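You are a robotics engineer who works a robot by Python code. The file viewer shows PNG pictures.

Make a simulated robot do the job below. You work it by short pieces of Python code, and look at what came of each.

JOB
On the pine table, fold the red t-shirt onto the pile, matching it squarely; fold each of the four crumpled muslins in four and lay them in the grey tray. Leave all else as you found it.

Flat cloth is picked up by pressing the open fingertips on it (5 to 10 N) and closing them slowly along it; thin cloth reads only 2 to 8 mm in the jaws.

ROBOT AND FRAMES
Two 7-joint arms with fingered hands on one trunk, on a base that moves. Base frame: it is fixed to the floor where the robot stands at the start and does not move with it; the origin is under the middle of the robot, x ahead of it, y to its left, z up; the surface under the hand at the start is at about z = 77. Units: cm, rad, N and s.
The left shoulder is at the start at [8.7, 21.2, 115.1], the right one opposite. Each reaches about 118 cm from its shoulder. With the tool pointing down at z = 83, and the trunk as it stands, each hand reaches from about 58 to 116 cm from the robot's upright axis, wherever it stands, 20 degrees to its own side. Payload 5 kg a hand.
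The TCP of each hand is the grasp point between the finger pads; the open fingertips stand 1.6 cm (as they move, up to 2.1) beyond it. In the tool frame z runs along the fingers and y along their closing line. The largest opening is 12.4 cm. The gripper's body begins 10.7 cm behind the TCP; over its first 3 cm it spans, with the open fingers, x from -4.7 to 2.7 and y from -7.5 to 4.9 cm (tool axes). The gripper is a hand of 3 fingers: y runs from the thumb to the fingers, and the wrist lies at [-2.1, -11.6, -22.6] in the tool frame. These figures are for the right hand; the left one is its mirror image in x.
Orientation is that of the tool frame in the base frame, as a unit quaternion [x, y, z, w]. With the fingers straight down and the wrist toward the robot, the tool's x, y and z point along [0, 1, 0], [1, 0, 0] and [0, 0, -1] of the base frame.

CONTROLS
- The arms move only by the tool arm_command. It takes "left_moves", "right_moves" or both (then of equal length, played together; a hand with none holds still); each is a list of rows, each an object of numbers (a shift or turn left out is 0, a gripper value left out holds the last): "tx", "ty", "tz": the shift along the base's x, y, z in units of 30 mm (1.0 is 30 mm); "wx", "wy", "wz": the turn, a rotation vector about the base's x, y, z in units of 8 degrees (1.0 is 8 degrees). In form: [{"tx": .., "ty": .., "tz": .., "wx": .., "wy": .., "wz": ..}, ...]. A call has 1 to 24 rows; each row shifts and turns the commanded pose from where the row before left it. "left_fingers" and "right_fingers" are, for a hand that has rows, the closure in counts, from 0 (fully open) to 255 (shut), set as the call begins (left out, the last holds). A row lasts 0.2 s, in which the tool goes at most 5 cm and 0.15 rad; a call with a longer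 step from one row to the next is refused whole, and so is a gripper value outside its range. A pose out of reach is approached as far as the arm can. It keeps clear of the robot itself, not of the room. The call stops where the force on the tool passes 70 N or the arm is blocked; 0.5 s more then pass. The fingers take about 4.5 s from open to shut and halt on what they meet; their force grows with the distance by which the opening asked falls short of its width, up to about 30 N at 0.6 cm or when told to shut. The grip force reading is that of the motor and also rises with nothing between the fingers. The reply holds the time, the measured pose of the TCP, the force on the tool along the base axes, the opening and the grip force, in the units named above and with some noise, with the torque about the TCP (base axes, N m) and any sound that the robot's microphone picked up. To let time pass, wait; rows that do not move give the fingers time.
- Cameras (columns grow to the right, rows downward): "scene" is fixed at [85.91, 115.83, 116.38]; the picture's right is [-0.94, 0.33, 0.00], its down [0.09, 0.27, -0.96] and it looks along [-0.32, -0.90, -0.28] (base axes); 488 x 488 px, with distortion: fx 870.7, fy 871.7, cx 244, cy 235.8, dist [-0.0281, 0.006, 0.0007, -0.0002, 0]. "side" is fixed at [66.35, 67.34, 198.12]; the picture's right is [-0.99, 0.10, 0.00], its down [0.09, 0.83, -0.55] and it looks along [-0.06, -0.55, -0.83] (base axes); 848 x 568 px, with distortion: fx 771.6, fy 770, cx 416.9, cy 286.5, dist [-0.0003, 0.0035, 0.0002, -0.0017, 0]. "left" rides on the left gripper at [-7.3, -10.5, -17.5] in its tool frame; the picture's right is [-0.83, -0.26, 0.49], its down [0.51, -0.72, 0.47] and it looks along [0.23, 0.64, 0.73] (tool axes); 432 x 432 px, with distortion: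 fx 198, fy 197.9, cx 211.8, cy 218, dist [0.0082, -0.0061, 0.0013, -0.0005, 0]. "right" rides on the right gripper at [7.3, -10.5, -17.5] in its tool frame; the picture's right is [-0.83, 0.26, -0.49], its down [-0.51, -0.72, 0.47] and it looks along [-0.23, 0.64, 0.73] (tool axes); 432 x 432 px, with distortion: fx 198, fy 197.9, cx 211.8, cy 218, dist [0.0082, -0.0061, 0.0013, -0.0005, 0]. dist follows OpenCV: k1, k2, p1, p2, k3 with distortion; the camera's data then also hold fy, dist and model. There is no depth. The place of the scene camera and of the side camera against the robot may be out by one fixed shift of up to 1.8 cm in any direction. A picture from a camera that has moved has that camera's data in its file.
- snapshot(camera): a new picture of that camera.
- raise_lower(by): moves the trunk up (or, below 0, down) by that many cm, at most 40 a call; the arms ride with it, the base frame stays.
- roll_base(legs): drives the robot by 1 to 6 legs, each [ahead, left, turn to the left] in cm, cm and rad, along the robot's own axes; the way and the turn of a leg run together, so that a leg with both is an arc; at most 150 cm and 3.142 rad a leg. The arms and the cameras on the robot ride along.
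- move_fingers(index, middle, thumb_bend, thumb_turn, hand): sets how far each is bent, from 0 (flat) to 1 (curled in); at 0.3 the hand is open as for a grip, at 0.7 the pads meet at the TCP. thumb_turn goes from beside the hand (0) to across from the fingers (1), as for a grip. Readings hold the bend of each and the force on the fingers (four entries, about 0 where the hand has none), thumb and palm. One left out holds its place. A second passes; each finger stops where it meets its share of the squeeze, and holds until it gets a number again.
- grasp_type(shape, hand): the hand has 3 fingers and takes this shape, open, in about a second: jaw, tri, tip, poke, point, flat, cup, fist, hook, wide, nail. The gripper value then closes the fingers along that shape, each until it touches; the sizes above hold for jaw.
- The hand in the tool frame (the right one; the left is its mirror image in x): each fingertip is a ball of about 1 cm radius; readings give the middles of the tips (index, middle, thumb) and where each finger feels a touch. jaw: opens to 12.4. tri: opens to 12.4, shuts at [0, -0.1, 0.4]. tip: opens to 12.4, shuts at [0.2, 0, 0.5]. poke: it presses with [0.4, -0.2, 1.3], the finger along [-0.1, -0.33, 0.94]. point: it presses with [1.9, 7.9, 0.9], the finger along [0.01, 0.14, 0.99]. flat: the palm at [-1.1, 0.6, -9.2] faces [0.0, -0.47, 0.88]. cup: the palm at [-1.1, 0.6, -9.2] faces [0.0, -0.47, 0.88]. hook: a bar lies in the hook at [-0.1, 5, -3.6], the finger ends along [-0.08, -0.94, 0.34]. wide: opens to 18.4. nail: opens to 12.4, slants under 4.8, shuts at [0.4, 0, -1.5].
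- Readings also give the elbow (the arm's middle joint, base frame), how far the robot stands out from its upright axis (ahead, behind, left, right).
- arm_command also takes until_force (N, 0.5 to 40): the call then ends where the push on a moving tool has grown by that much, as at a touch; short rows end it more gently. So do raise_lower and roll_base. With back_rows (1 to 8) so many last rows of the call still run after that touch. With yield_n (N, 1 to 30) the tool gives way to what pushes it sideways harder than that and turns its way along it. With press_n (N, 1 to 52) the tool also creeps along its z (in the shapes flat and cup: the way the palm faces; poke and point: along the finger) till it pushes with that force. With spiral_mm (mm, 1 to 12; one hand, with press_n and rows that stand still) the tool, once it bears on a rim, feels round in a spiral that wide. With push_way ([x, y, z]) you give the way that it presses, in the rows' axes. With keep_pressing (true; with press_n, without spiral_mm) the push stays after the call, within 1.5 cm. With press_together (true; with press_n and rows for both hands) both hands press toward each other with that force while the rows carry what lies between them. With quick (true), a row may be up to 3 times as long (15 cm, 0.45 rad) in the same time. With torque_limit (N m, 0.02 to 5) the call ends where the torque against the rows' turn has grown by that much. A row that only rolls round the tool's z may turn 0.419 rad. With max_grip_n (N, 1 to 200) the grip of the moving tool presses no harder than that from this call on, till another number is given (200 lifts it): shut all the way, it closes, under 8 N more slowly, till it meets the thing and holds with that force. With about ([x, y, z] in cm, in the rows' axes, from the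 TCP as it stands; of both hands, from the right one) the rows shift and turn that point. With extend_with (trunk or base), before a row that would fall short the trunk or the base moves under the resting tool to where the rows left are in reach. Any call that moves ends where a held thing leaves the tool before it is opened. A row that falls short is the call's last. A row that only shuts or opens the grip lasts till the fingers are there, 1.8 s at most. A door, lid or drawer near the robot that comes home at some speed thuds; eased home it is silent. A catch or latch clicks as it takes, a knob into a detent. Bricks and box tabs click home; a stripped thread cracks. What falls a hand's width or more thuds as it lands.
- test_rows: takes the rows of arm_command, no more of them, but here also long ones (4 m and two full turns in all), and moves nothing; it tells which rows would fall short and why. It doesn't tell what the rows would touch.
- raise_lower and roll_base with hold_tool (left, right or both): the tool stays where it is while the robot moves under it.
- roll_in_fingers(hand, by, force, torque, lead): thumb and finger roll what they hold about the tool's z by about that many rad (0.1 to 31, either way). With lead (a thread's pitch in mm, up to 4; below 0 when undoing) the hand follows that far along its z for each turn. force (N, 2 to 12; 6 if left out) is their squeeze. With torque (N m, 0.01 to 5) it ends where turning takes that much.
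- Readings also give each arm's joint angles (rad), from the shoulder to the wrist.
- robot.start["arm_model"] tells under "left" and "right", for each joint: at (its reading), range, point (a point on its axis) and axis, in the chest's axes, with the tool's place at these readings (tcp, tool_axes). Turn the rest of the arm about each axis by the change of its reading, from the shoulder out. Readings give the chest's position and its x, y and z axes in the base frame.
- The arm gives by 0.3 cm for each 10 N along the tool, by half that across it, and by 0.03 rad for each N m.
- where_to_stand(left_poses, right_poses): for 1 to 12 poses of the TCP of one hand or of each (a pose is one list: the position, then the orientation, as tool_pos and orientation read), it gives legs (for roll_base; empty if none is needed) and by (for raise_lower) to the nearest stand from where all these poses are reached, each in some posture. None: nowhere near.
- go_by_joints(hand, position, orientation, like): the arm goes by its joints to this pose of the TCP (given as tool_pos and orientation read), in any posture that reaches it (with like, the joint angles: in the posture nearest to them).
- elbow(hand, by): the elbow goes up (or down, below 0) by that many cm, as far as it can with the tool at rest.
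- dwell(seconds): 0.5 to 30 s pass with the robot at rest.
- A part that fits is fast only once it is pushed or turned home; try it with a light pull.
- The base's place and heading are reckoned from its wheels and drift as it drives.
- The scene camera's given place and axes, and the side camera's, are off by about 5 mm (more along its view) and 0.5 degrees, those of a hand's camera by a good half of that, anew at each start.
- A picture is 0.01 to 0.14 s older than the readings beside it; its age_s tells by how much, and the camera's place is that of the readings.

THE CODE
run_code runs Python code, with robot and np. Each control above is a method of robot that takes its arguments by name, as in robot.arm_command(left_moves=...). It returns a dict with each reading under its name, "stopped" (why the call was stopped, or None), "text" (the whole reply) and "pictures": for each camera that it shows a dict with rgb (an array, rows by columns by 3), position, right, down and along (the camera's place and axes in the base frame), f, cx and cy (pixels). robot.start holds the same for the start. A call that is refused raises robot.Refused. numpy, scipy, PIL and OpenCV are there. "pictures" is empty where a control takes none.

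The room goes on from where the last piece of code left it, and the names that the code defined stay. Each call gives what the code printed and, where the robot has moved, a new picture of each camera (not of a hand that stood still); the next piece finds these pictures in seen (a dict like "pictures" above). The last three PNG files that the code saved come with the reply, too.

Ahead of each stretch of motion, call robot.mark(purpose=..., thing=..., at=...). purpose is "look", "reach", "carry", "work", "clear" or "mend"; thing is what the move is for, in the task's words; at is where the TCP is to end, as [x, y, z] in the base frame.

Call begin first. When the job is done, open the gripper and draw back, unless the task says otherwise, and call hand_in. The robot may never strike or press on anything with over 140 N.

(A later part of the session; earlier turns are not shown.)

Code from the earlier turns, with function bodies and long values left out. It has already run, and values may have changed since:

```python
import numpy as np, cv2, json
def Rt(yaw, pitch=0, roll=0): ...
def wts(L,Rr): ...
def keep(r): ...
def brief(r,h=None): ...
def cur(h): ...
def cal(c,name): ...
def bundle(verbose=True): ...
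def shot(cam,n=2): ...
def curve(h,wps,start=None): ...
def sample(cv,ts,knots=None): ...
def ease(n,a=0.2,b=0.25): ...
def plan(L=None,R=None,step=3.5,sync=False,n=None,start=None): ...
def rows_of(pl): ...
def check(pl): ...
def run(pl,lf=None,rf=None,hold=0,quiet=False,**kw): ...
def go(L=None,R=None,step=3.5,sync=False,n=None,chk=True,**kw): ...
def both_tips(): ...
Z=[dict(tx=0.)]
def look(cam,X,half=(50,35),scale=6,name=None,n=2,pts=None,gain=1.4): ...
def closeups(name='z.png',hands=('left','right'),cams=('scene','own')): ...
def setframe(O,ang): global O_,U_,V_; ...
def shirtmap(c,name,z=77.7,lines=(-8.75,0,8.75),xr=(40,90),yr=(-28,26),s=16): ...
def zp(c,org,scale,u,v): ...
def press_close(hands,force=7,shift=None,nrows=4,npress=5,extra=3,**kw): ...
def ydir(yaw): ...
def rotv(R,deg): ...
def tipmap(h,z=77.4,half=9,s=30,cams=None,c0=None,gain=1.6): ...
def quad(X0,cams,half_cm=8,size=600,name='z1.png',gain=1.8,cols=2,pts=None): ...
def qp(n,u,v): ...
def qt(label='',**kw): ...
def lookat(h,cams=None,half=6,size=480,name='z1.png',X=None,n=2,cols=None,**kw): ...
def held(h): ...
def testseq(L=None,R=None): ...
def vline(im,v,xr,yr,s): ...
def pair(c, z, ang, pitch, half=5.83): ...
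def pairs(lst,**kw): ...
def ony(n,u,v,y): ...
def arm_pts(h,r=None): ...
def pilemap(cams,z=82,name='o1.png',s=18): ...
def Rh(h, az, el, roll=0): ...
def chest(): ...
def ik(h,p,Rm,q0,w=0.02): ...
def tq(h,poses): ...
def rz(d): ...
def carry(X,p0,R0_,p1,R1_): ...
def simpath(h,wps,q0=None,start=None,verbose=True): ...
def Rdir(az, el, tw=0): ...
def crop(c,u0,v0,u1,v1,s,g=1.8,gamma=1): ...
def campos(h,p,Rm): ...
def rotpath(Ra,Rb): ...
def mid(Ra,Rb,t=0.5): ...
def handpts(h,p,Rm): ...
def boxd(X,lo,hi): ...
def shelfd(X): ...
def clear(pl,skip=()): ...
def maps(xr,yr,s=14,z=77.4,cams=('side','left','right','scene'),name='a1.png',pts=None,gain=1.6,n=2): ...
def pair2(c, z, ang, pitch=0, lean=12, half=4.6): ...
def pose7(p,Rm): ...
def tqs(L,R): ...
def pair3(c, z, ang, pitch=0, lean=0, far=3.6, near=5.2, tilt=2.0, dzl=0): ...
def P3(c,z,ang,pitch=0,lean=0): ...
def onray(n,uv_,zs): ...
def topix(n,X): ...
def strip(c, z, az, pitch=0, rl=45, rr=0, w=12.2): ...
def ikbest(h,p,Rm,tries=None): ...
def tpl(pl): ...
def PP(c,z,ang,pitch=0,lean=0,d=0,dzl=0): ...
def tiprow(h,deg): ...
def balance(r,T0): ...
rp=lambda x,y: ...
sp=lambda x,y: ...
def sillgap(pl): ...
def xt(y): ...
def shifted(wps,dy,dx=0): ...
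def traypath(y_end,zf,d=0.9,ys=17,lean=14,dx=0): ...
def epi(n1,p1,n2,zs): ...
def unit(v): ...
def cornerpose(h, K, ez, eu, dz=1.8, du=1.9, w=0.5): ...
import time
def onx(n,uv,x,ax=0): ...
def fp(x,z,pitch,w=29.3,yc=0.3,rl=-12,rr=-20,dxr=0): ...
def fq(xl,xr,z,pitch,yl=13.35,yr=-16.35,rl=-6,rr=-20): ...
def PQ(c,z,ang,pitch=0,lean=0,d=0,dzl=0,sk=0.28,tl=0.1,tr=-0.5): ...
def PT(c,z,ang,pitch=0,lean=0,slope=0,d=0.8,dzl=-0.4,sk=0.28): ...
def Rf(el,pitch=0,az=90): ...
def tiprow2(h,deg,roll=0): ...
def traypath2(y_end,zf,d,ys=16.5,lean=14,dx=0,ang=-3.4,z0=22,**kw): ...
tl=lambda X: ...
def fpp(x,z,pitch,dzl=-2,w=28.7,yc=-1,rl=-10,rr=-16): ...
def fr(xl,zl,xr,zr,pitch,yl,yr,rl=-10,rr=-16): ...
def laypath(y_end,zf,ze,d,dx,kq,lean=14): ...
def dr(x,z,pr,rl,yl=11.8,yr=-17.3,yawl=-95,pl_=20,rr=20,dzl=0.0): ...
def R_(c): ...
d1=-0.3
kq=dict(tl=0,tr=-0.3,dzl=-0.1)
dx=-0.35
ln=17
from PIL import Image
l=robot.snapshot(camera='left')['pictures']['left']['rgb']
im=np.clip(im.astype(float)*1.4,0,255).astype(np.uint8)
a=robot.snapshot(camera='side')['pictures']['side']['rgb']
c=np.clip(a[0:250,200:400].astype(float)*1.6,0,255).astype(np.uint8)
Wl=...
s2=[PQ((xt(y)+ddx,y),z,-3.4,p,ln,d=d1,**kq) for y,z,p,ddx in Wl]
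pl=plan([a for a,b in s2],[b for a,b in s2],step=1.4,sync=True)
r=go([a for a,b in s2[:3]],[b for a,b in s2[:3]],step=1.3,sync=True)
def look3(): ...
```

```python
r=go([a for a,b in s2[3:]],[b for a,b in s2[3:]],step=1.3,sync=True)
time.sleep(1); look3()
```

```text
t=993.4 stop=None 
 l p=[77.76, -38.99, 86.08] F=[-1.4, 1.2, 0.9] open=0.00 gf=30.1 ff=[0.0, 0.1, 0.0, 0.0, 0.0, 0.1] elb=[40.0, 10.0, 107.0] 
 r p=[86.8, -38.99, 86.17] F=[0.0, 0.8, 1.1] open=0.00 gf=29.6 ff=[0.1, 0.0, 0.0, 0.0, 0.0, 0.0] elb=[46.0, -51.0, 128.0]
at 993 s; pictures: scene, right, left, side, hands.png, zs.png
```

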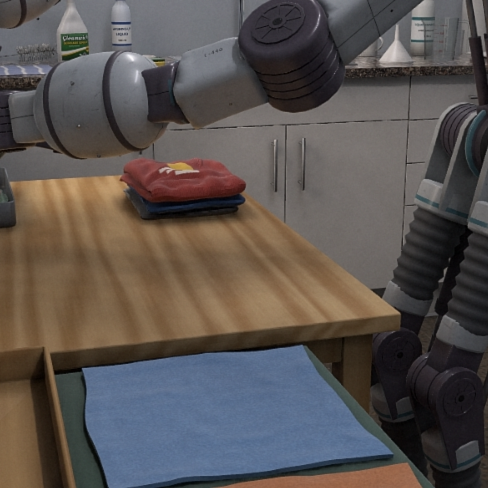

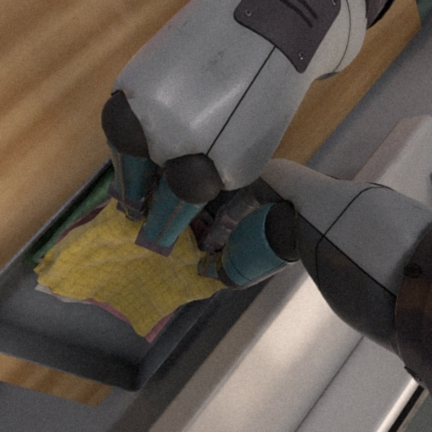

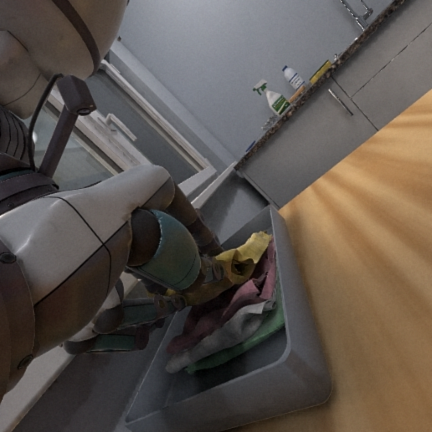

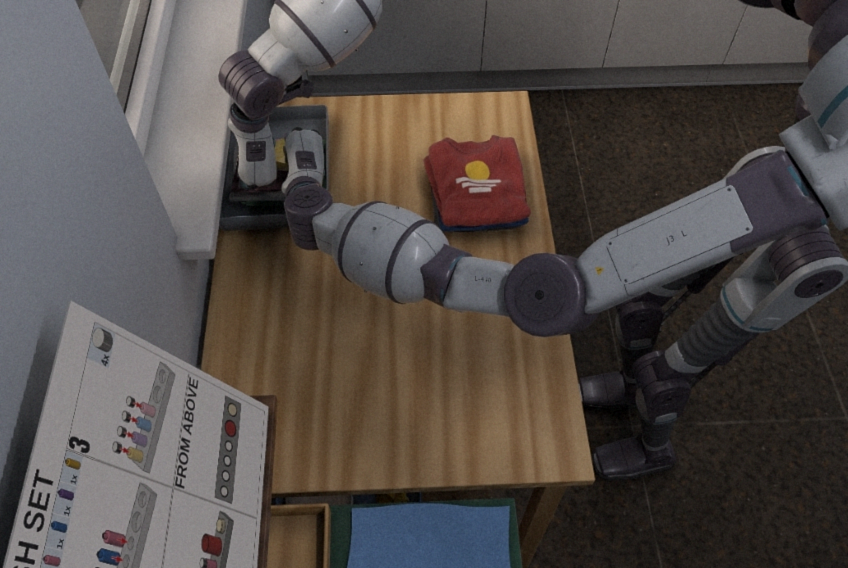

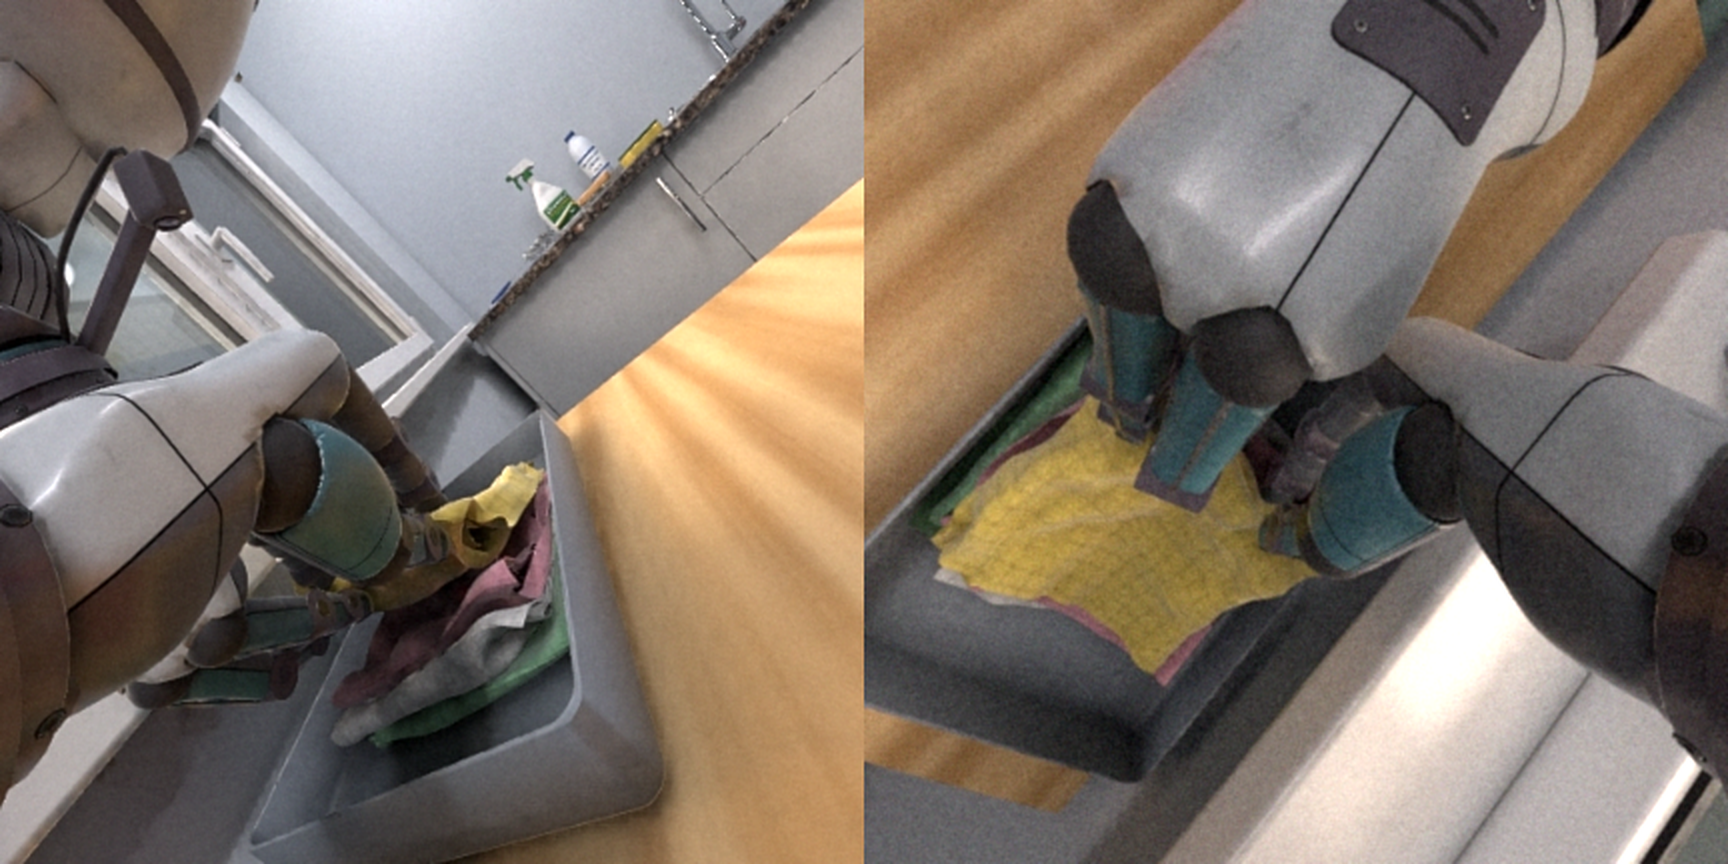

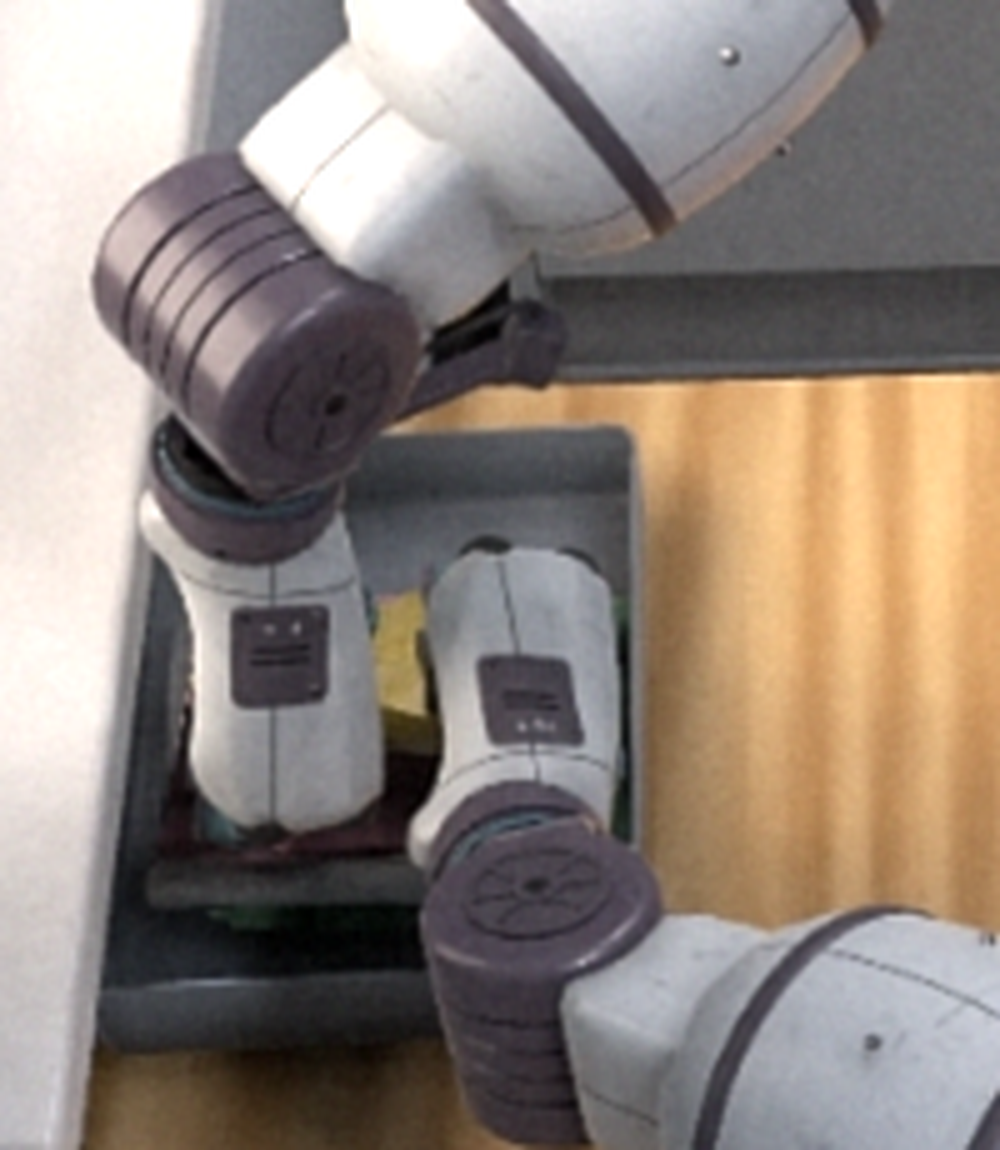

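```python
def avg(cam,n=6): return np.mean([robot.snapshot(camera=cam)['pictures'][cam]['rgb'] for _ in range(n)],0)
l=avg('left'); r_=avg('right')
Image.fromarray(np.clip((l[210:390,140:320]/255)**0.75*330,0,255).astype(np.uint8)).resize((1260,1260),Image.BICUBIC).save('zl.png')
Image.fromarray(np.clip((r_[170:370,10:250]/255)**0.85*330,0,255).astype(np.uint8)).resize((1440,1200),Image.BICUBIC).save('zr.png')
```

```text
at 993 s; pictures: zl.png, zr.png
```

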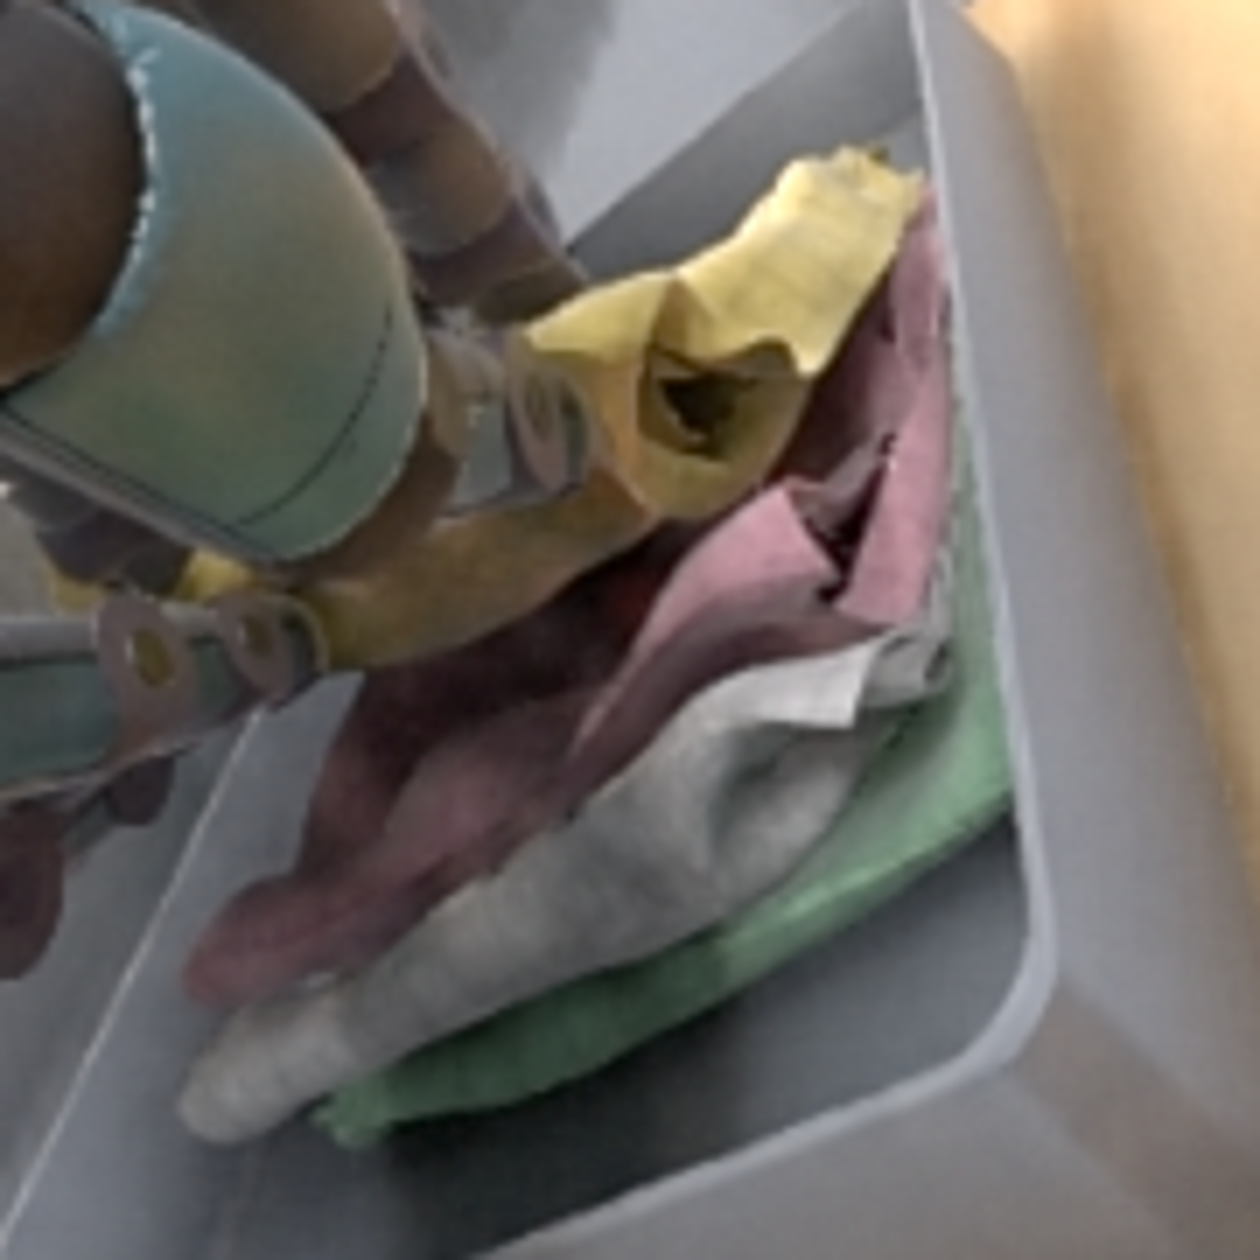

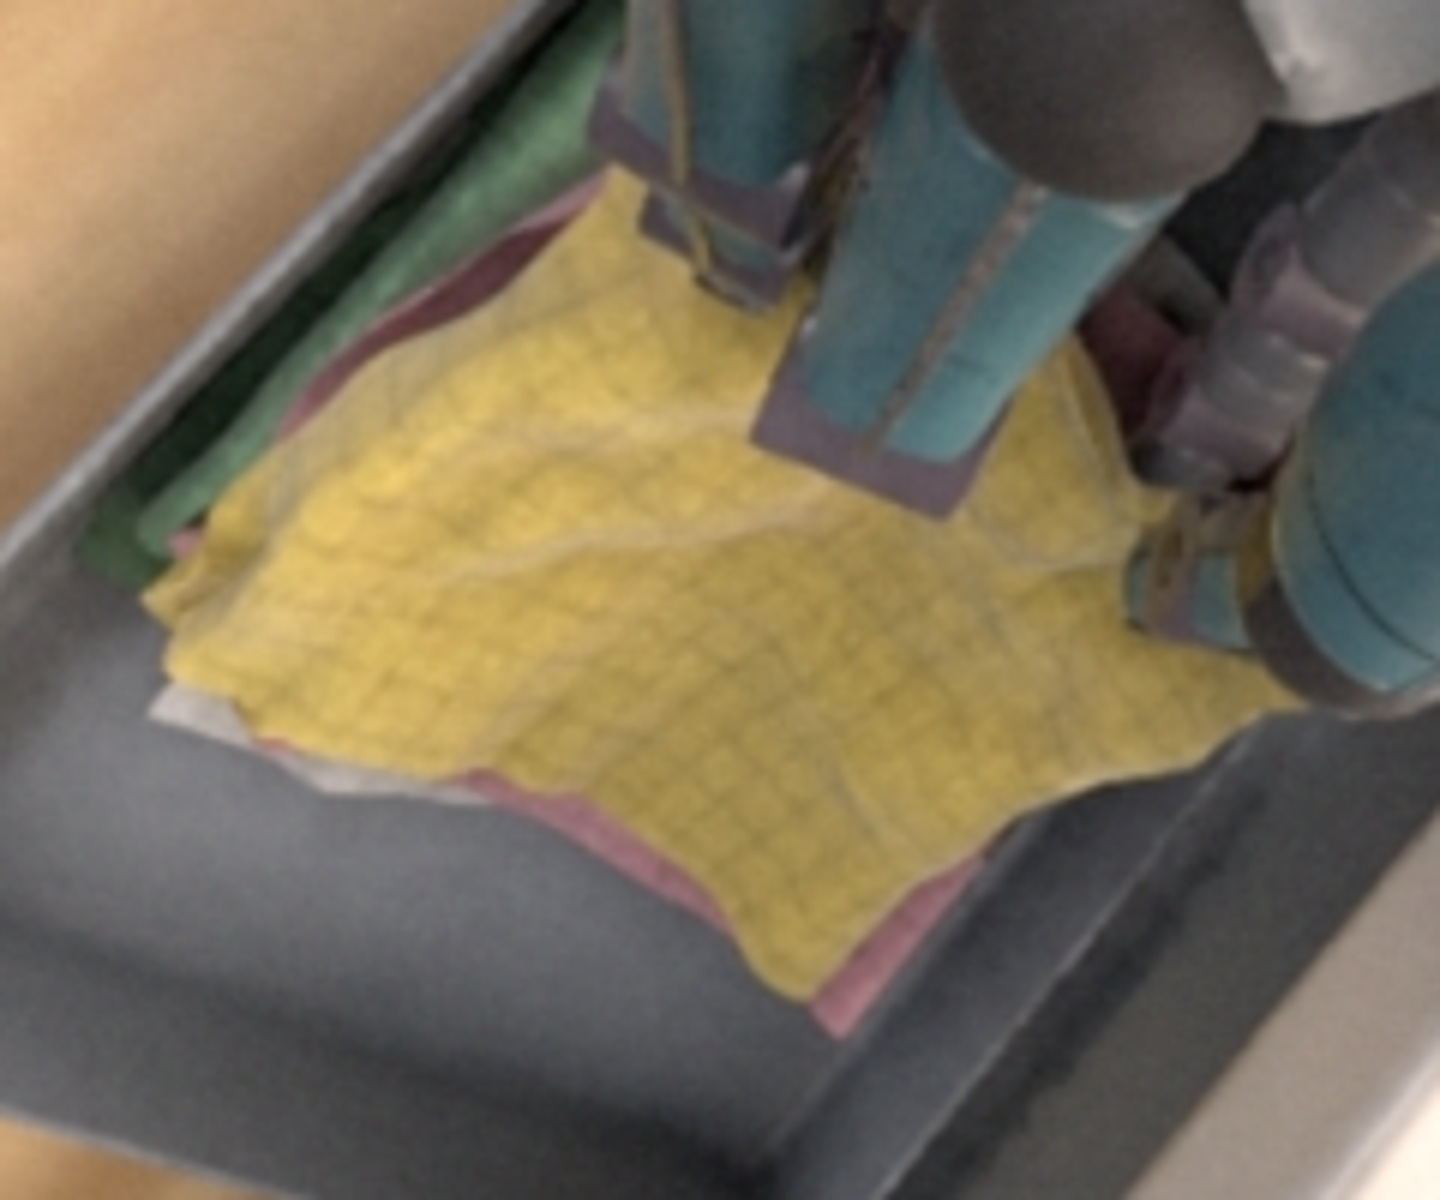

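```python
pL,RL=cur('left')[:2]; pR,RR=cur('right')[:2]
e1=np.array([-0.7,2.2,3]); e2=np.array([-3.5,4.5,8.5])
pl=plan([(pL+e1,RL),(pL+e2,RL)],[(pR+e1,RR),(pR+e2,RR)],step=1.8,sync=True)
print(sillgap(pl),tpl(pl)); clear(pl)
robot.mark(purpose='clear',thing='yellow muslin in the grey tray',at=[float(v) for v in pR+e2])
r=keep(robot.arm_command(left_moves=Z*4,right_moves=Z*4,left_fingers=190,right_fingers=190)); brief(r)
r=run(pl)
time.sleep(1); look3()
```

```text
(2.0, 'right', 1, (-3.7, 2, -3)) OK
left {}
right {'sill': (1.1, 'body', 0), 'wall': (7.4, 'wrist', 0)}
t=994.9 stop=None 
 l p=[77.77, -38.99, 86.08] F=[-1.3, 1.2, 1.0] open=3.14 gf=0.0 ff=[0.0, 0.1, 0.1, 0.0, 0.1, 0.0] elb=[40.0, 10.0, 107.0] 
 r p=[86.81, -38.98, 86.17] F=[0.2, 0.9, 1.1] open=3.27 gf=0.1 ff=[0.0, 0.0, 0.0, 0.0, 0.0, 0.0] elb=[46.0, -51.0, 128.0]
t=996.9 stop=None 
 l p=[74.29, -34.48, 94.58] F=[-1.6, 1.5, 1.0] open=3.14 gf=0.0 ff=[0.0, 0.0, 0.0, 0.1, 0.1, 0.0] elb=[41.0, 21.0, 110.0] 
 r p=[83.33, -34.49, 94.63] F=[0.0, 0.7, 0.8] open=3.27 gf=0.1 ff=[0.0, 0.1, 0.1, 0.0, 0.0, 0.1] elb=[45.0, -54.0, 134.0]
at 997 s; pictures: scene, right, left, side, hands.png, zs.png
```

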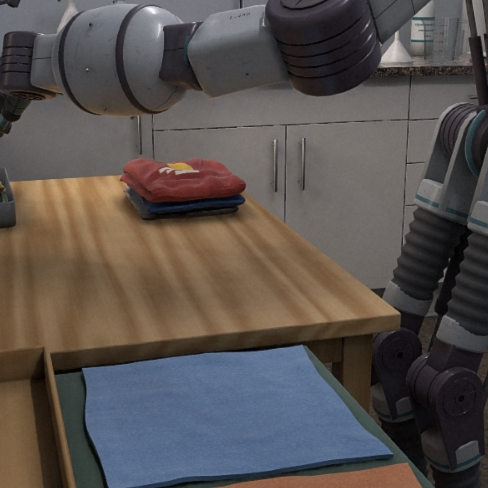

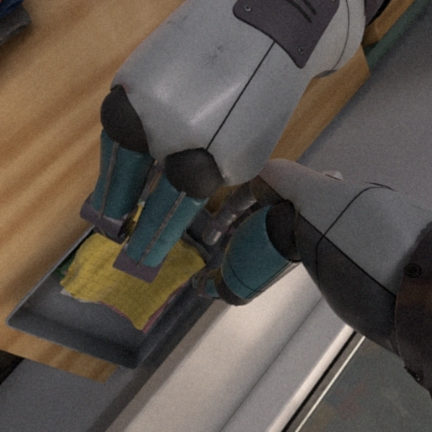

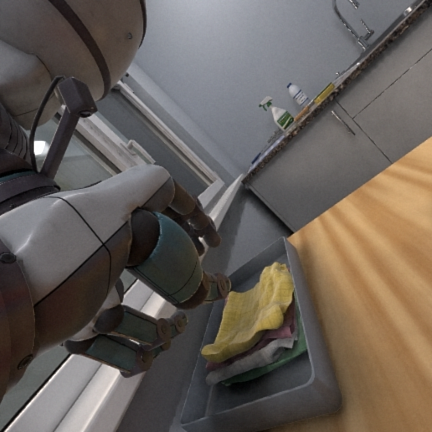

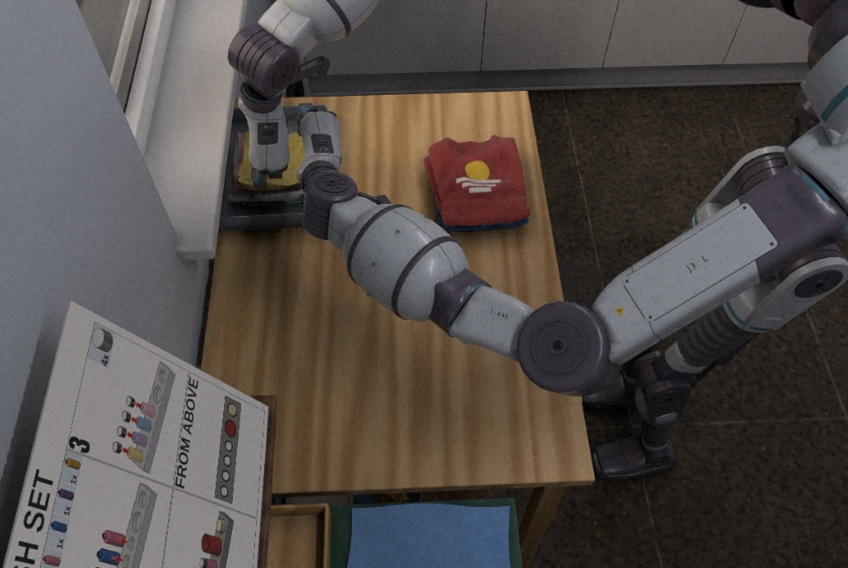

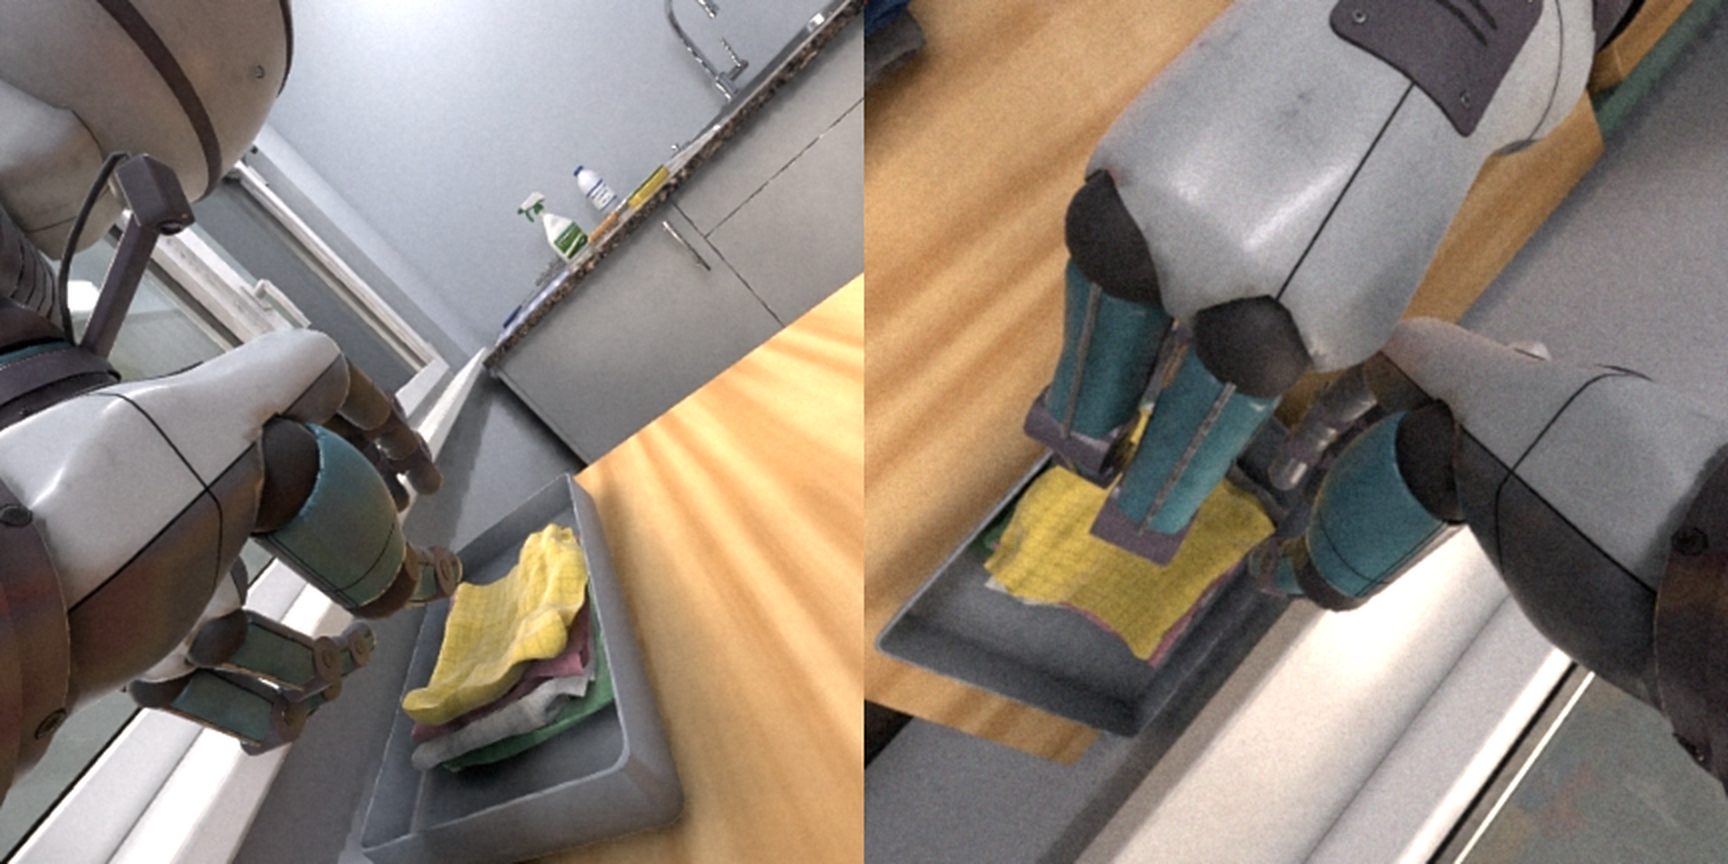

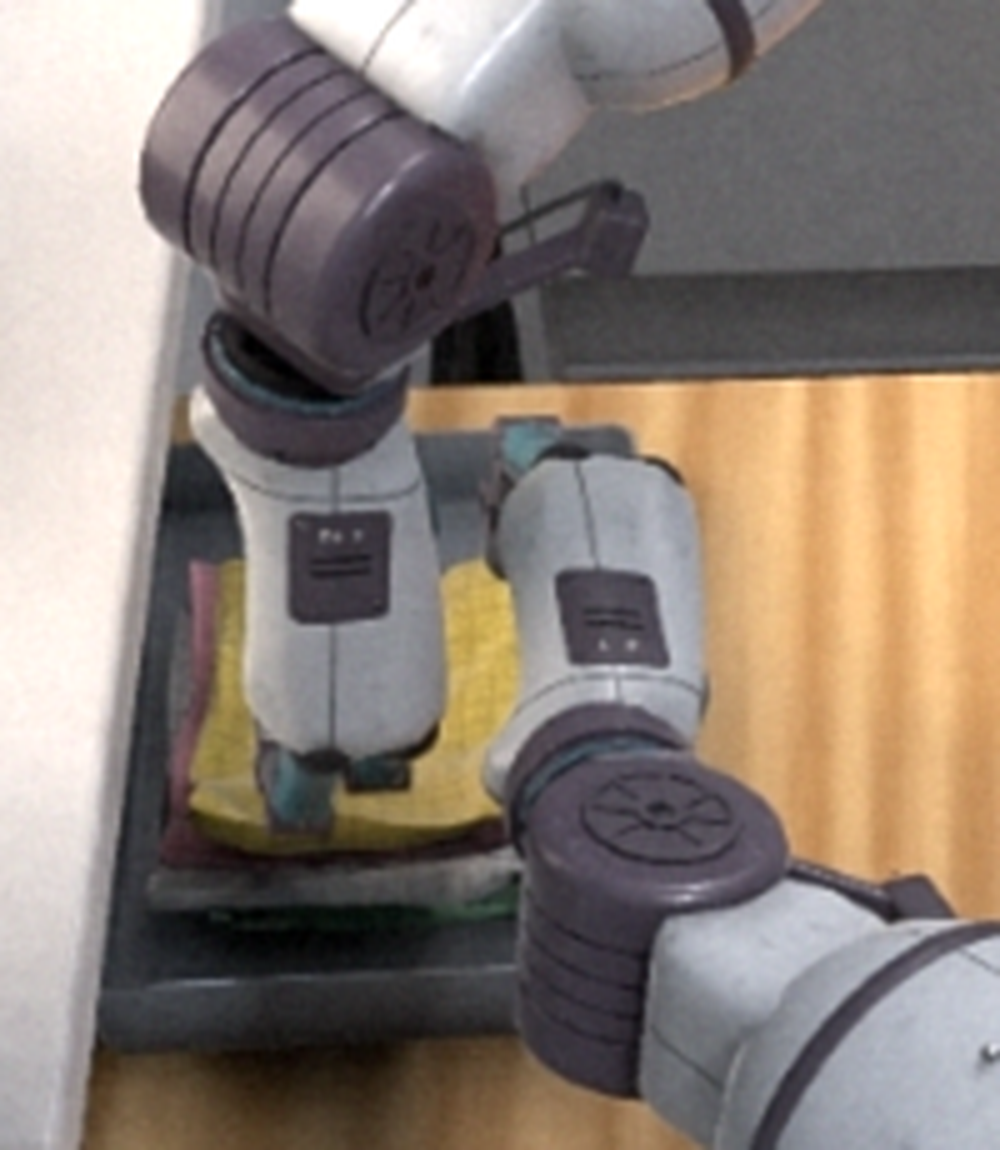

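```python
l=avg('left'); r_=avg('right')
Image.fromarray(np.clip((l[230:410,170:350]/255)**0.85*300,0,255).astype(np.uint8)).resize((1260,1260),Image.BICUBIC).save('zl.png')
Image.fromarray(np.clip((r_[190:380,0:230]/255)**0.85*330,0,255).astype(np.uint8)).resize((1380,1140),Image.BICUBIC).save('zr.png')
pL,RL=cur('left')[:2]; pR,RR=cur('right')[:2]
qa=PQ((66,-20),101,-3.4,22,10,d=0,**kq)
Lw=[(np.array([67,-22,100.]),qa[0][1]),(np.array([60,2,104.]),Rt(-65,0))]
Rw=[(np.array([75,-32,100.5]),qa[1][1]),(np.array([62,-32,106.]),Rt(65,0))]
pl=plan(Lw,Rw,step=3.5,sync=True)
print(len(pl['left'][0]),sillgap(pl),tpl(pl)); clear(pl)
```

```text
16 (5.4, 'right', 0, (-3.7, 6.5, -3)) OK
left {}
right {'sill': (6.6, 'knuckle', 0)}
at 997 s; pictures: scene, side, zl.png, zr.png
```

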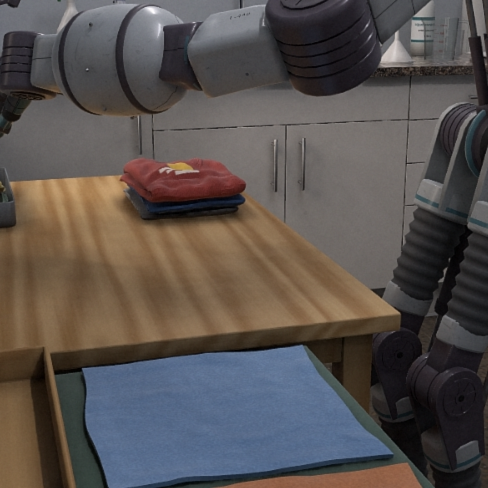

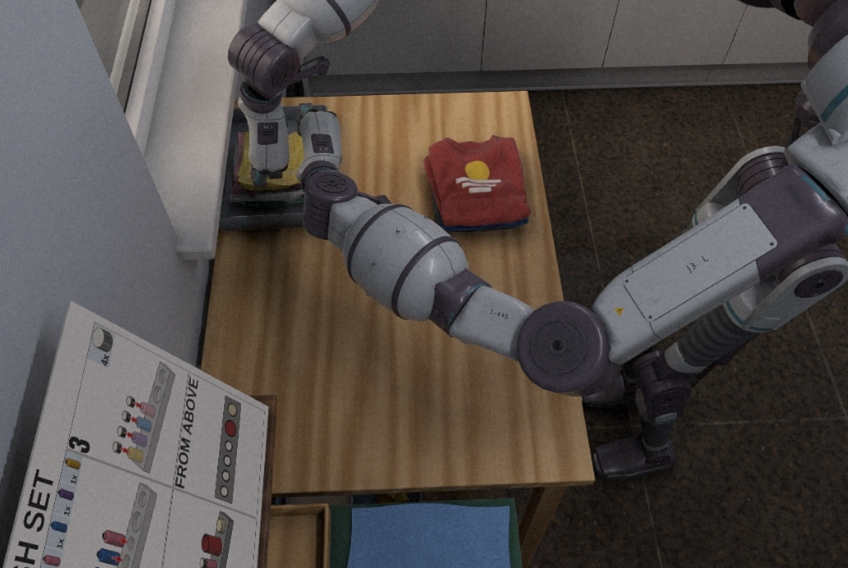

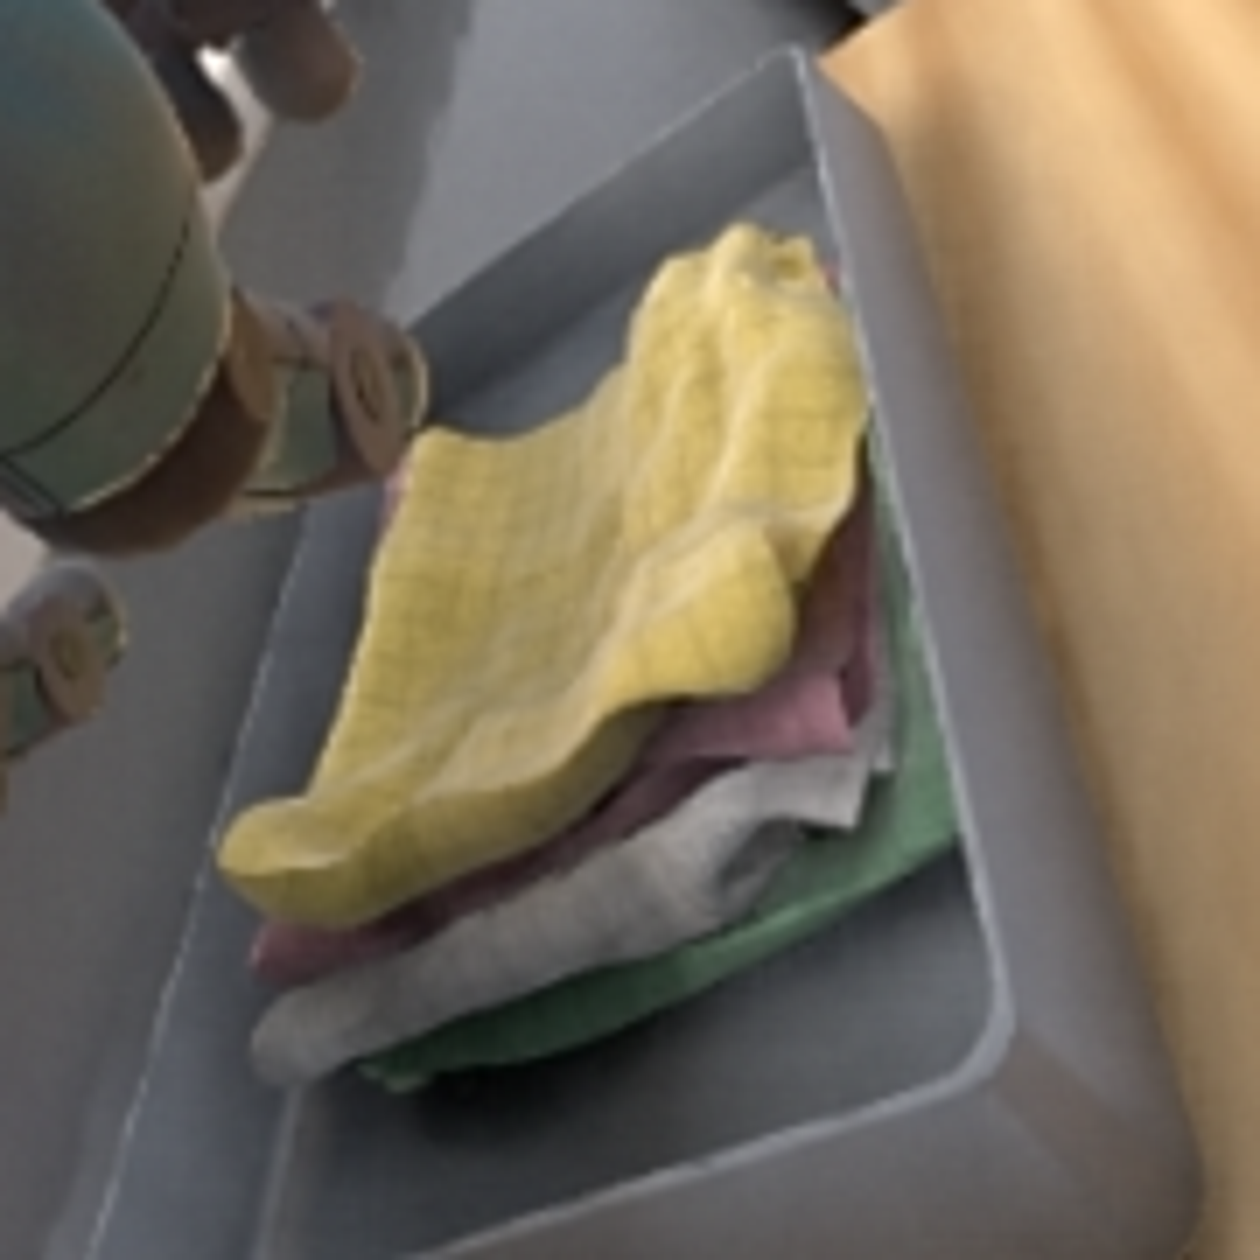

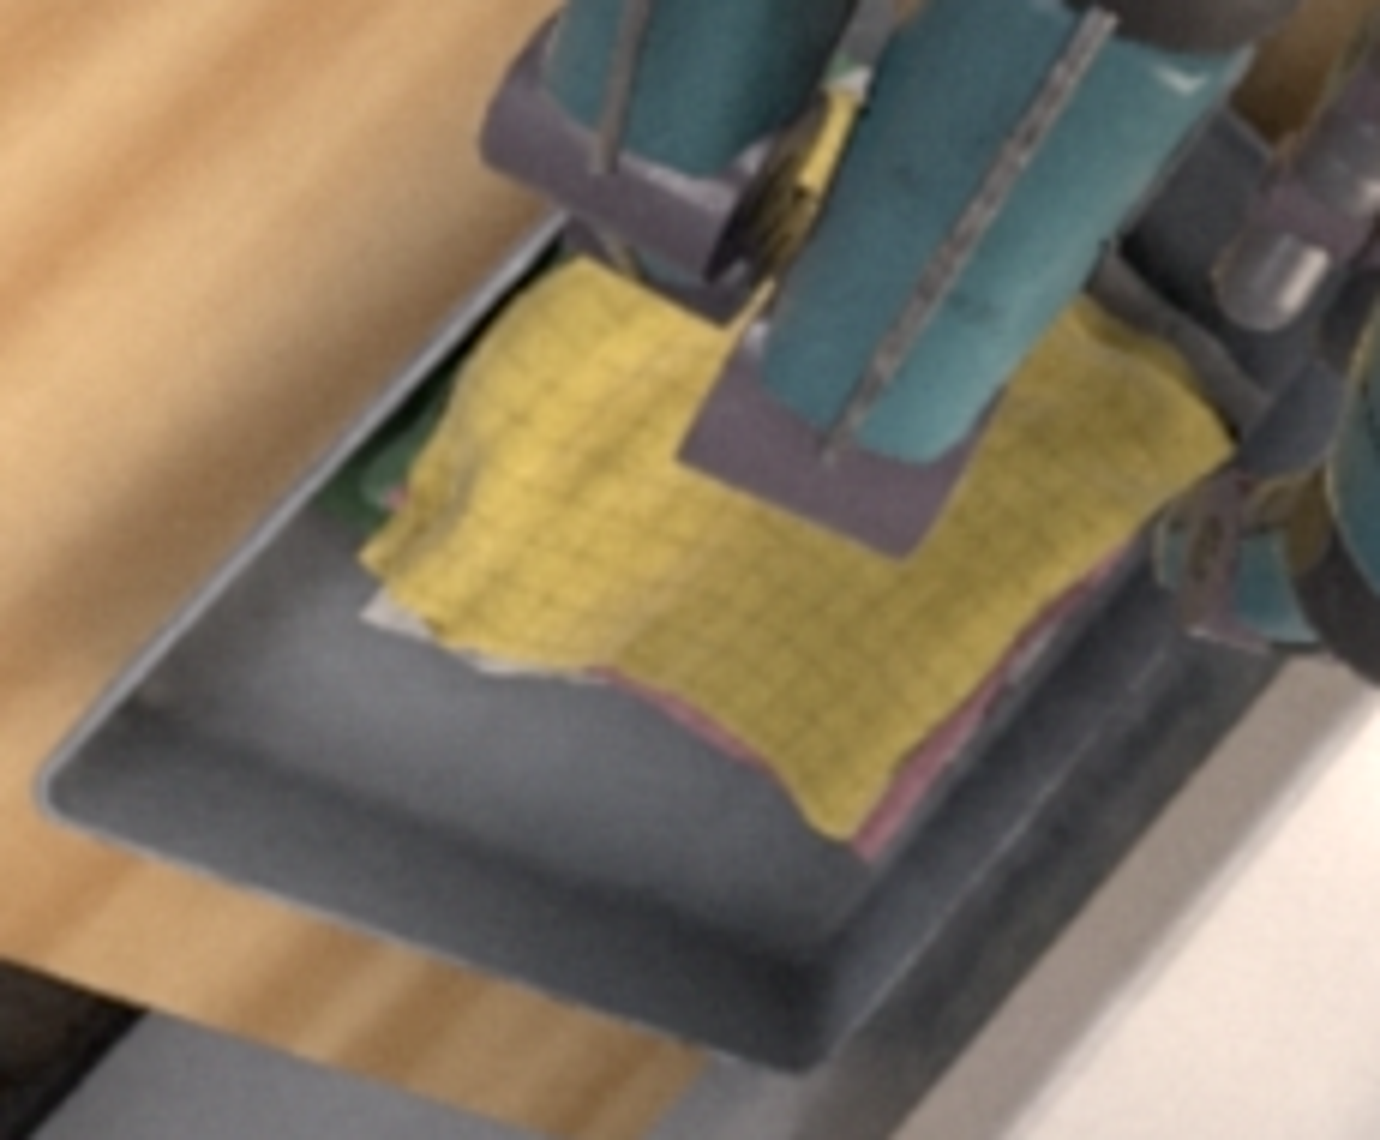

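```python
Lw=[(np.array([67,-23,99.5]),qa[0][1]),(np.array([60,-5,104.]),Rt(-70,0))]
Rw=[(np.array([75,-33,100.]),qa[1][1]),(np.array([63,-35,105.]),Rt(70,0))]
pl=plan(Lw,Rw,step=3.2,sync=True)
t=tpl(pl); print(len(pl['left'][0]),sillgap(pl),t); clear(pl)
assert t=='OK'
robot.mark(purpose='clear',thing='hands away from the tray and the pile',at=[63,-35,105])
r=run(pl,lf=0,rf=0,hold=2)
time.sleep(1)
a=avg('side',6)
Image.fromarray(np.clip(a[80:250,205:350]*1.6,0,255).astype(np.uint8)).resize((1015,1190),Image.BICUBIC).save('zs.png')
```

```text
14 (5.4, 'right', 0, (-3.7, 6.5, -3)) OK
left {}
right {'sill': (6.6, 'knuckle', 0)}
t=1000.1 stop=None 
 l p=[60.03, -5.03, 103.99] F=[-1.4, 1.0, 0.9] open=11.91 gf=0.1 ff=[0.1, 0.0, 0.0, 0.0, 0.1, 0.0] elb=[37.0, 42.0, 142.0] 
 r p=[62.95, -34.94, 105.03] F=[-0.3, -0.1, 0.7] open=11.78 gf=0.2 ff=[0.0, 0.0, 0.0, 0.1, 0.0, 0.0] elb=[27.0, -74.0, 135.0]
at 1002 s; pictures: scene, right, left, side, zs.png
```

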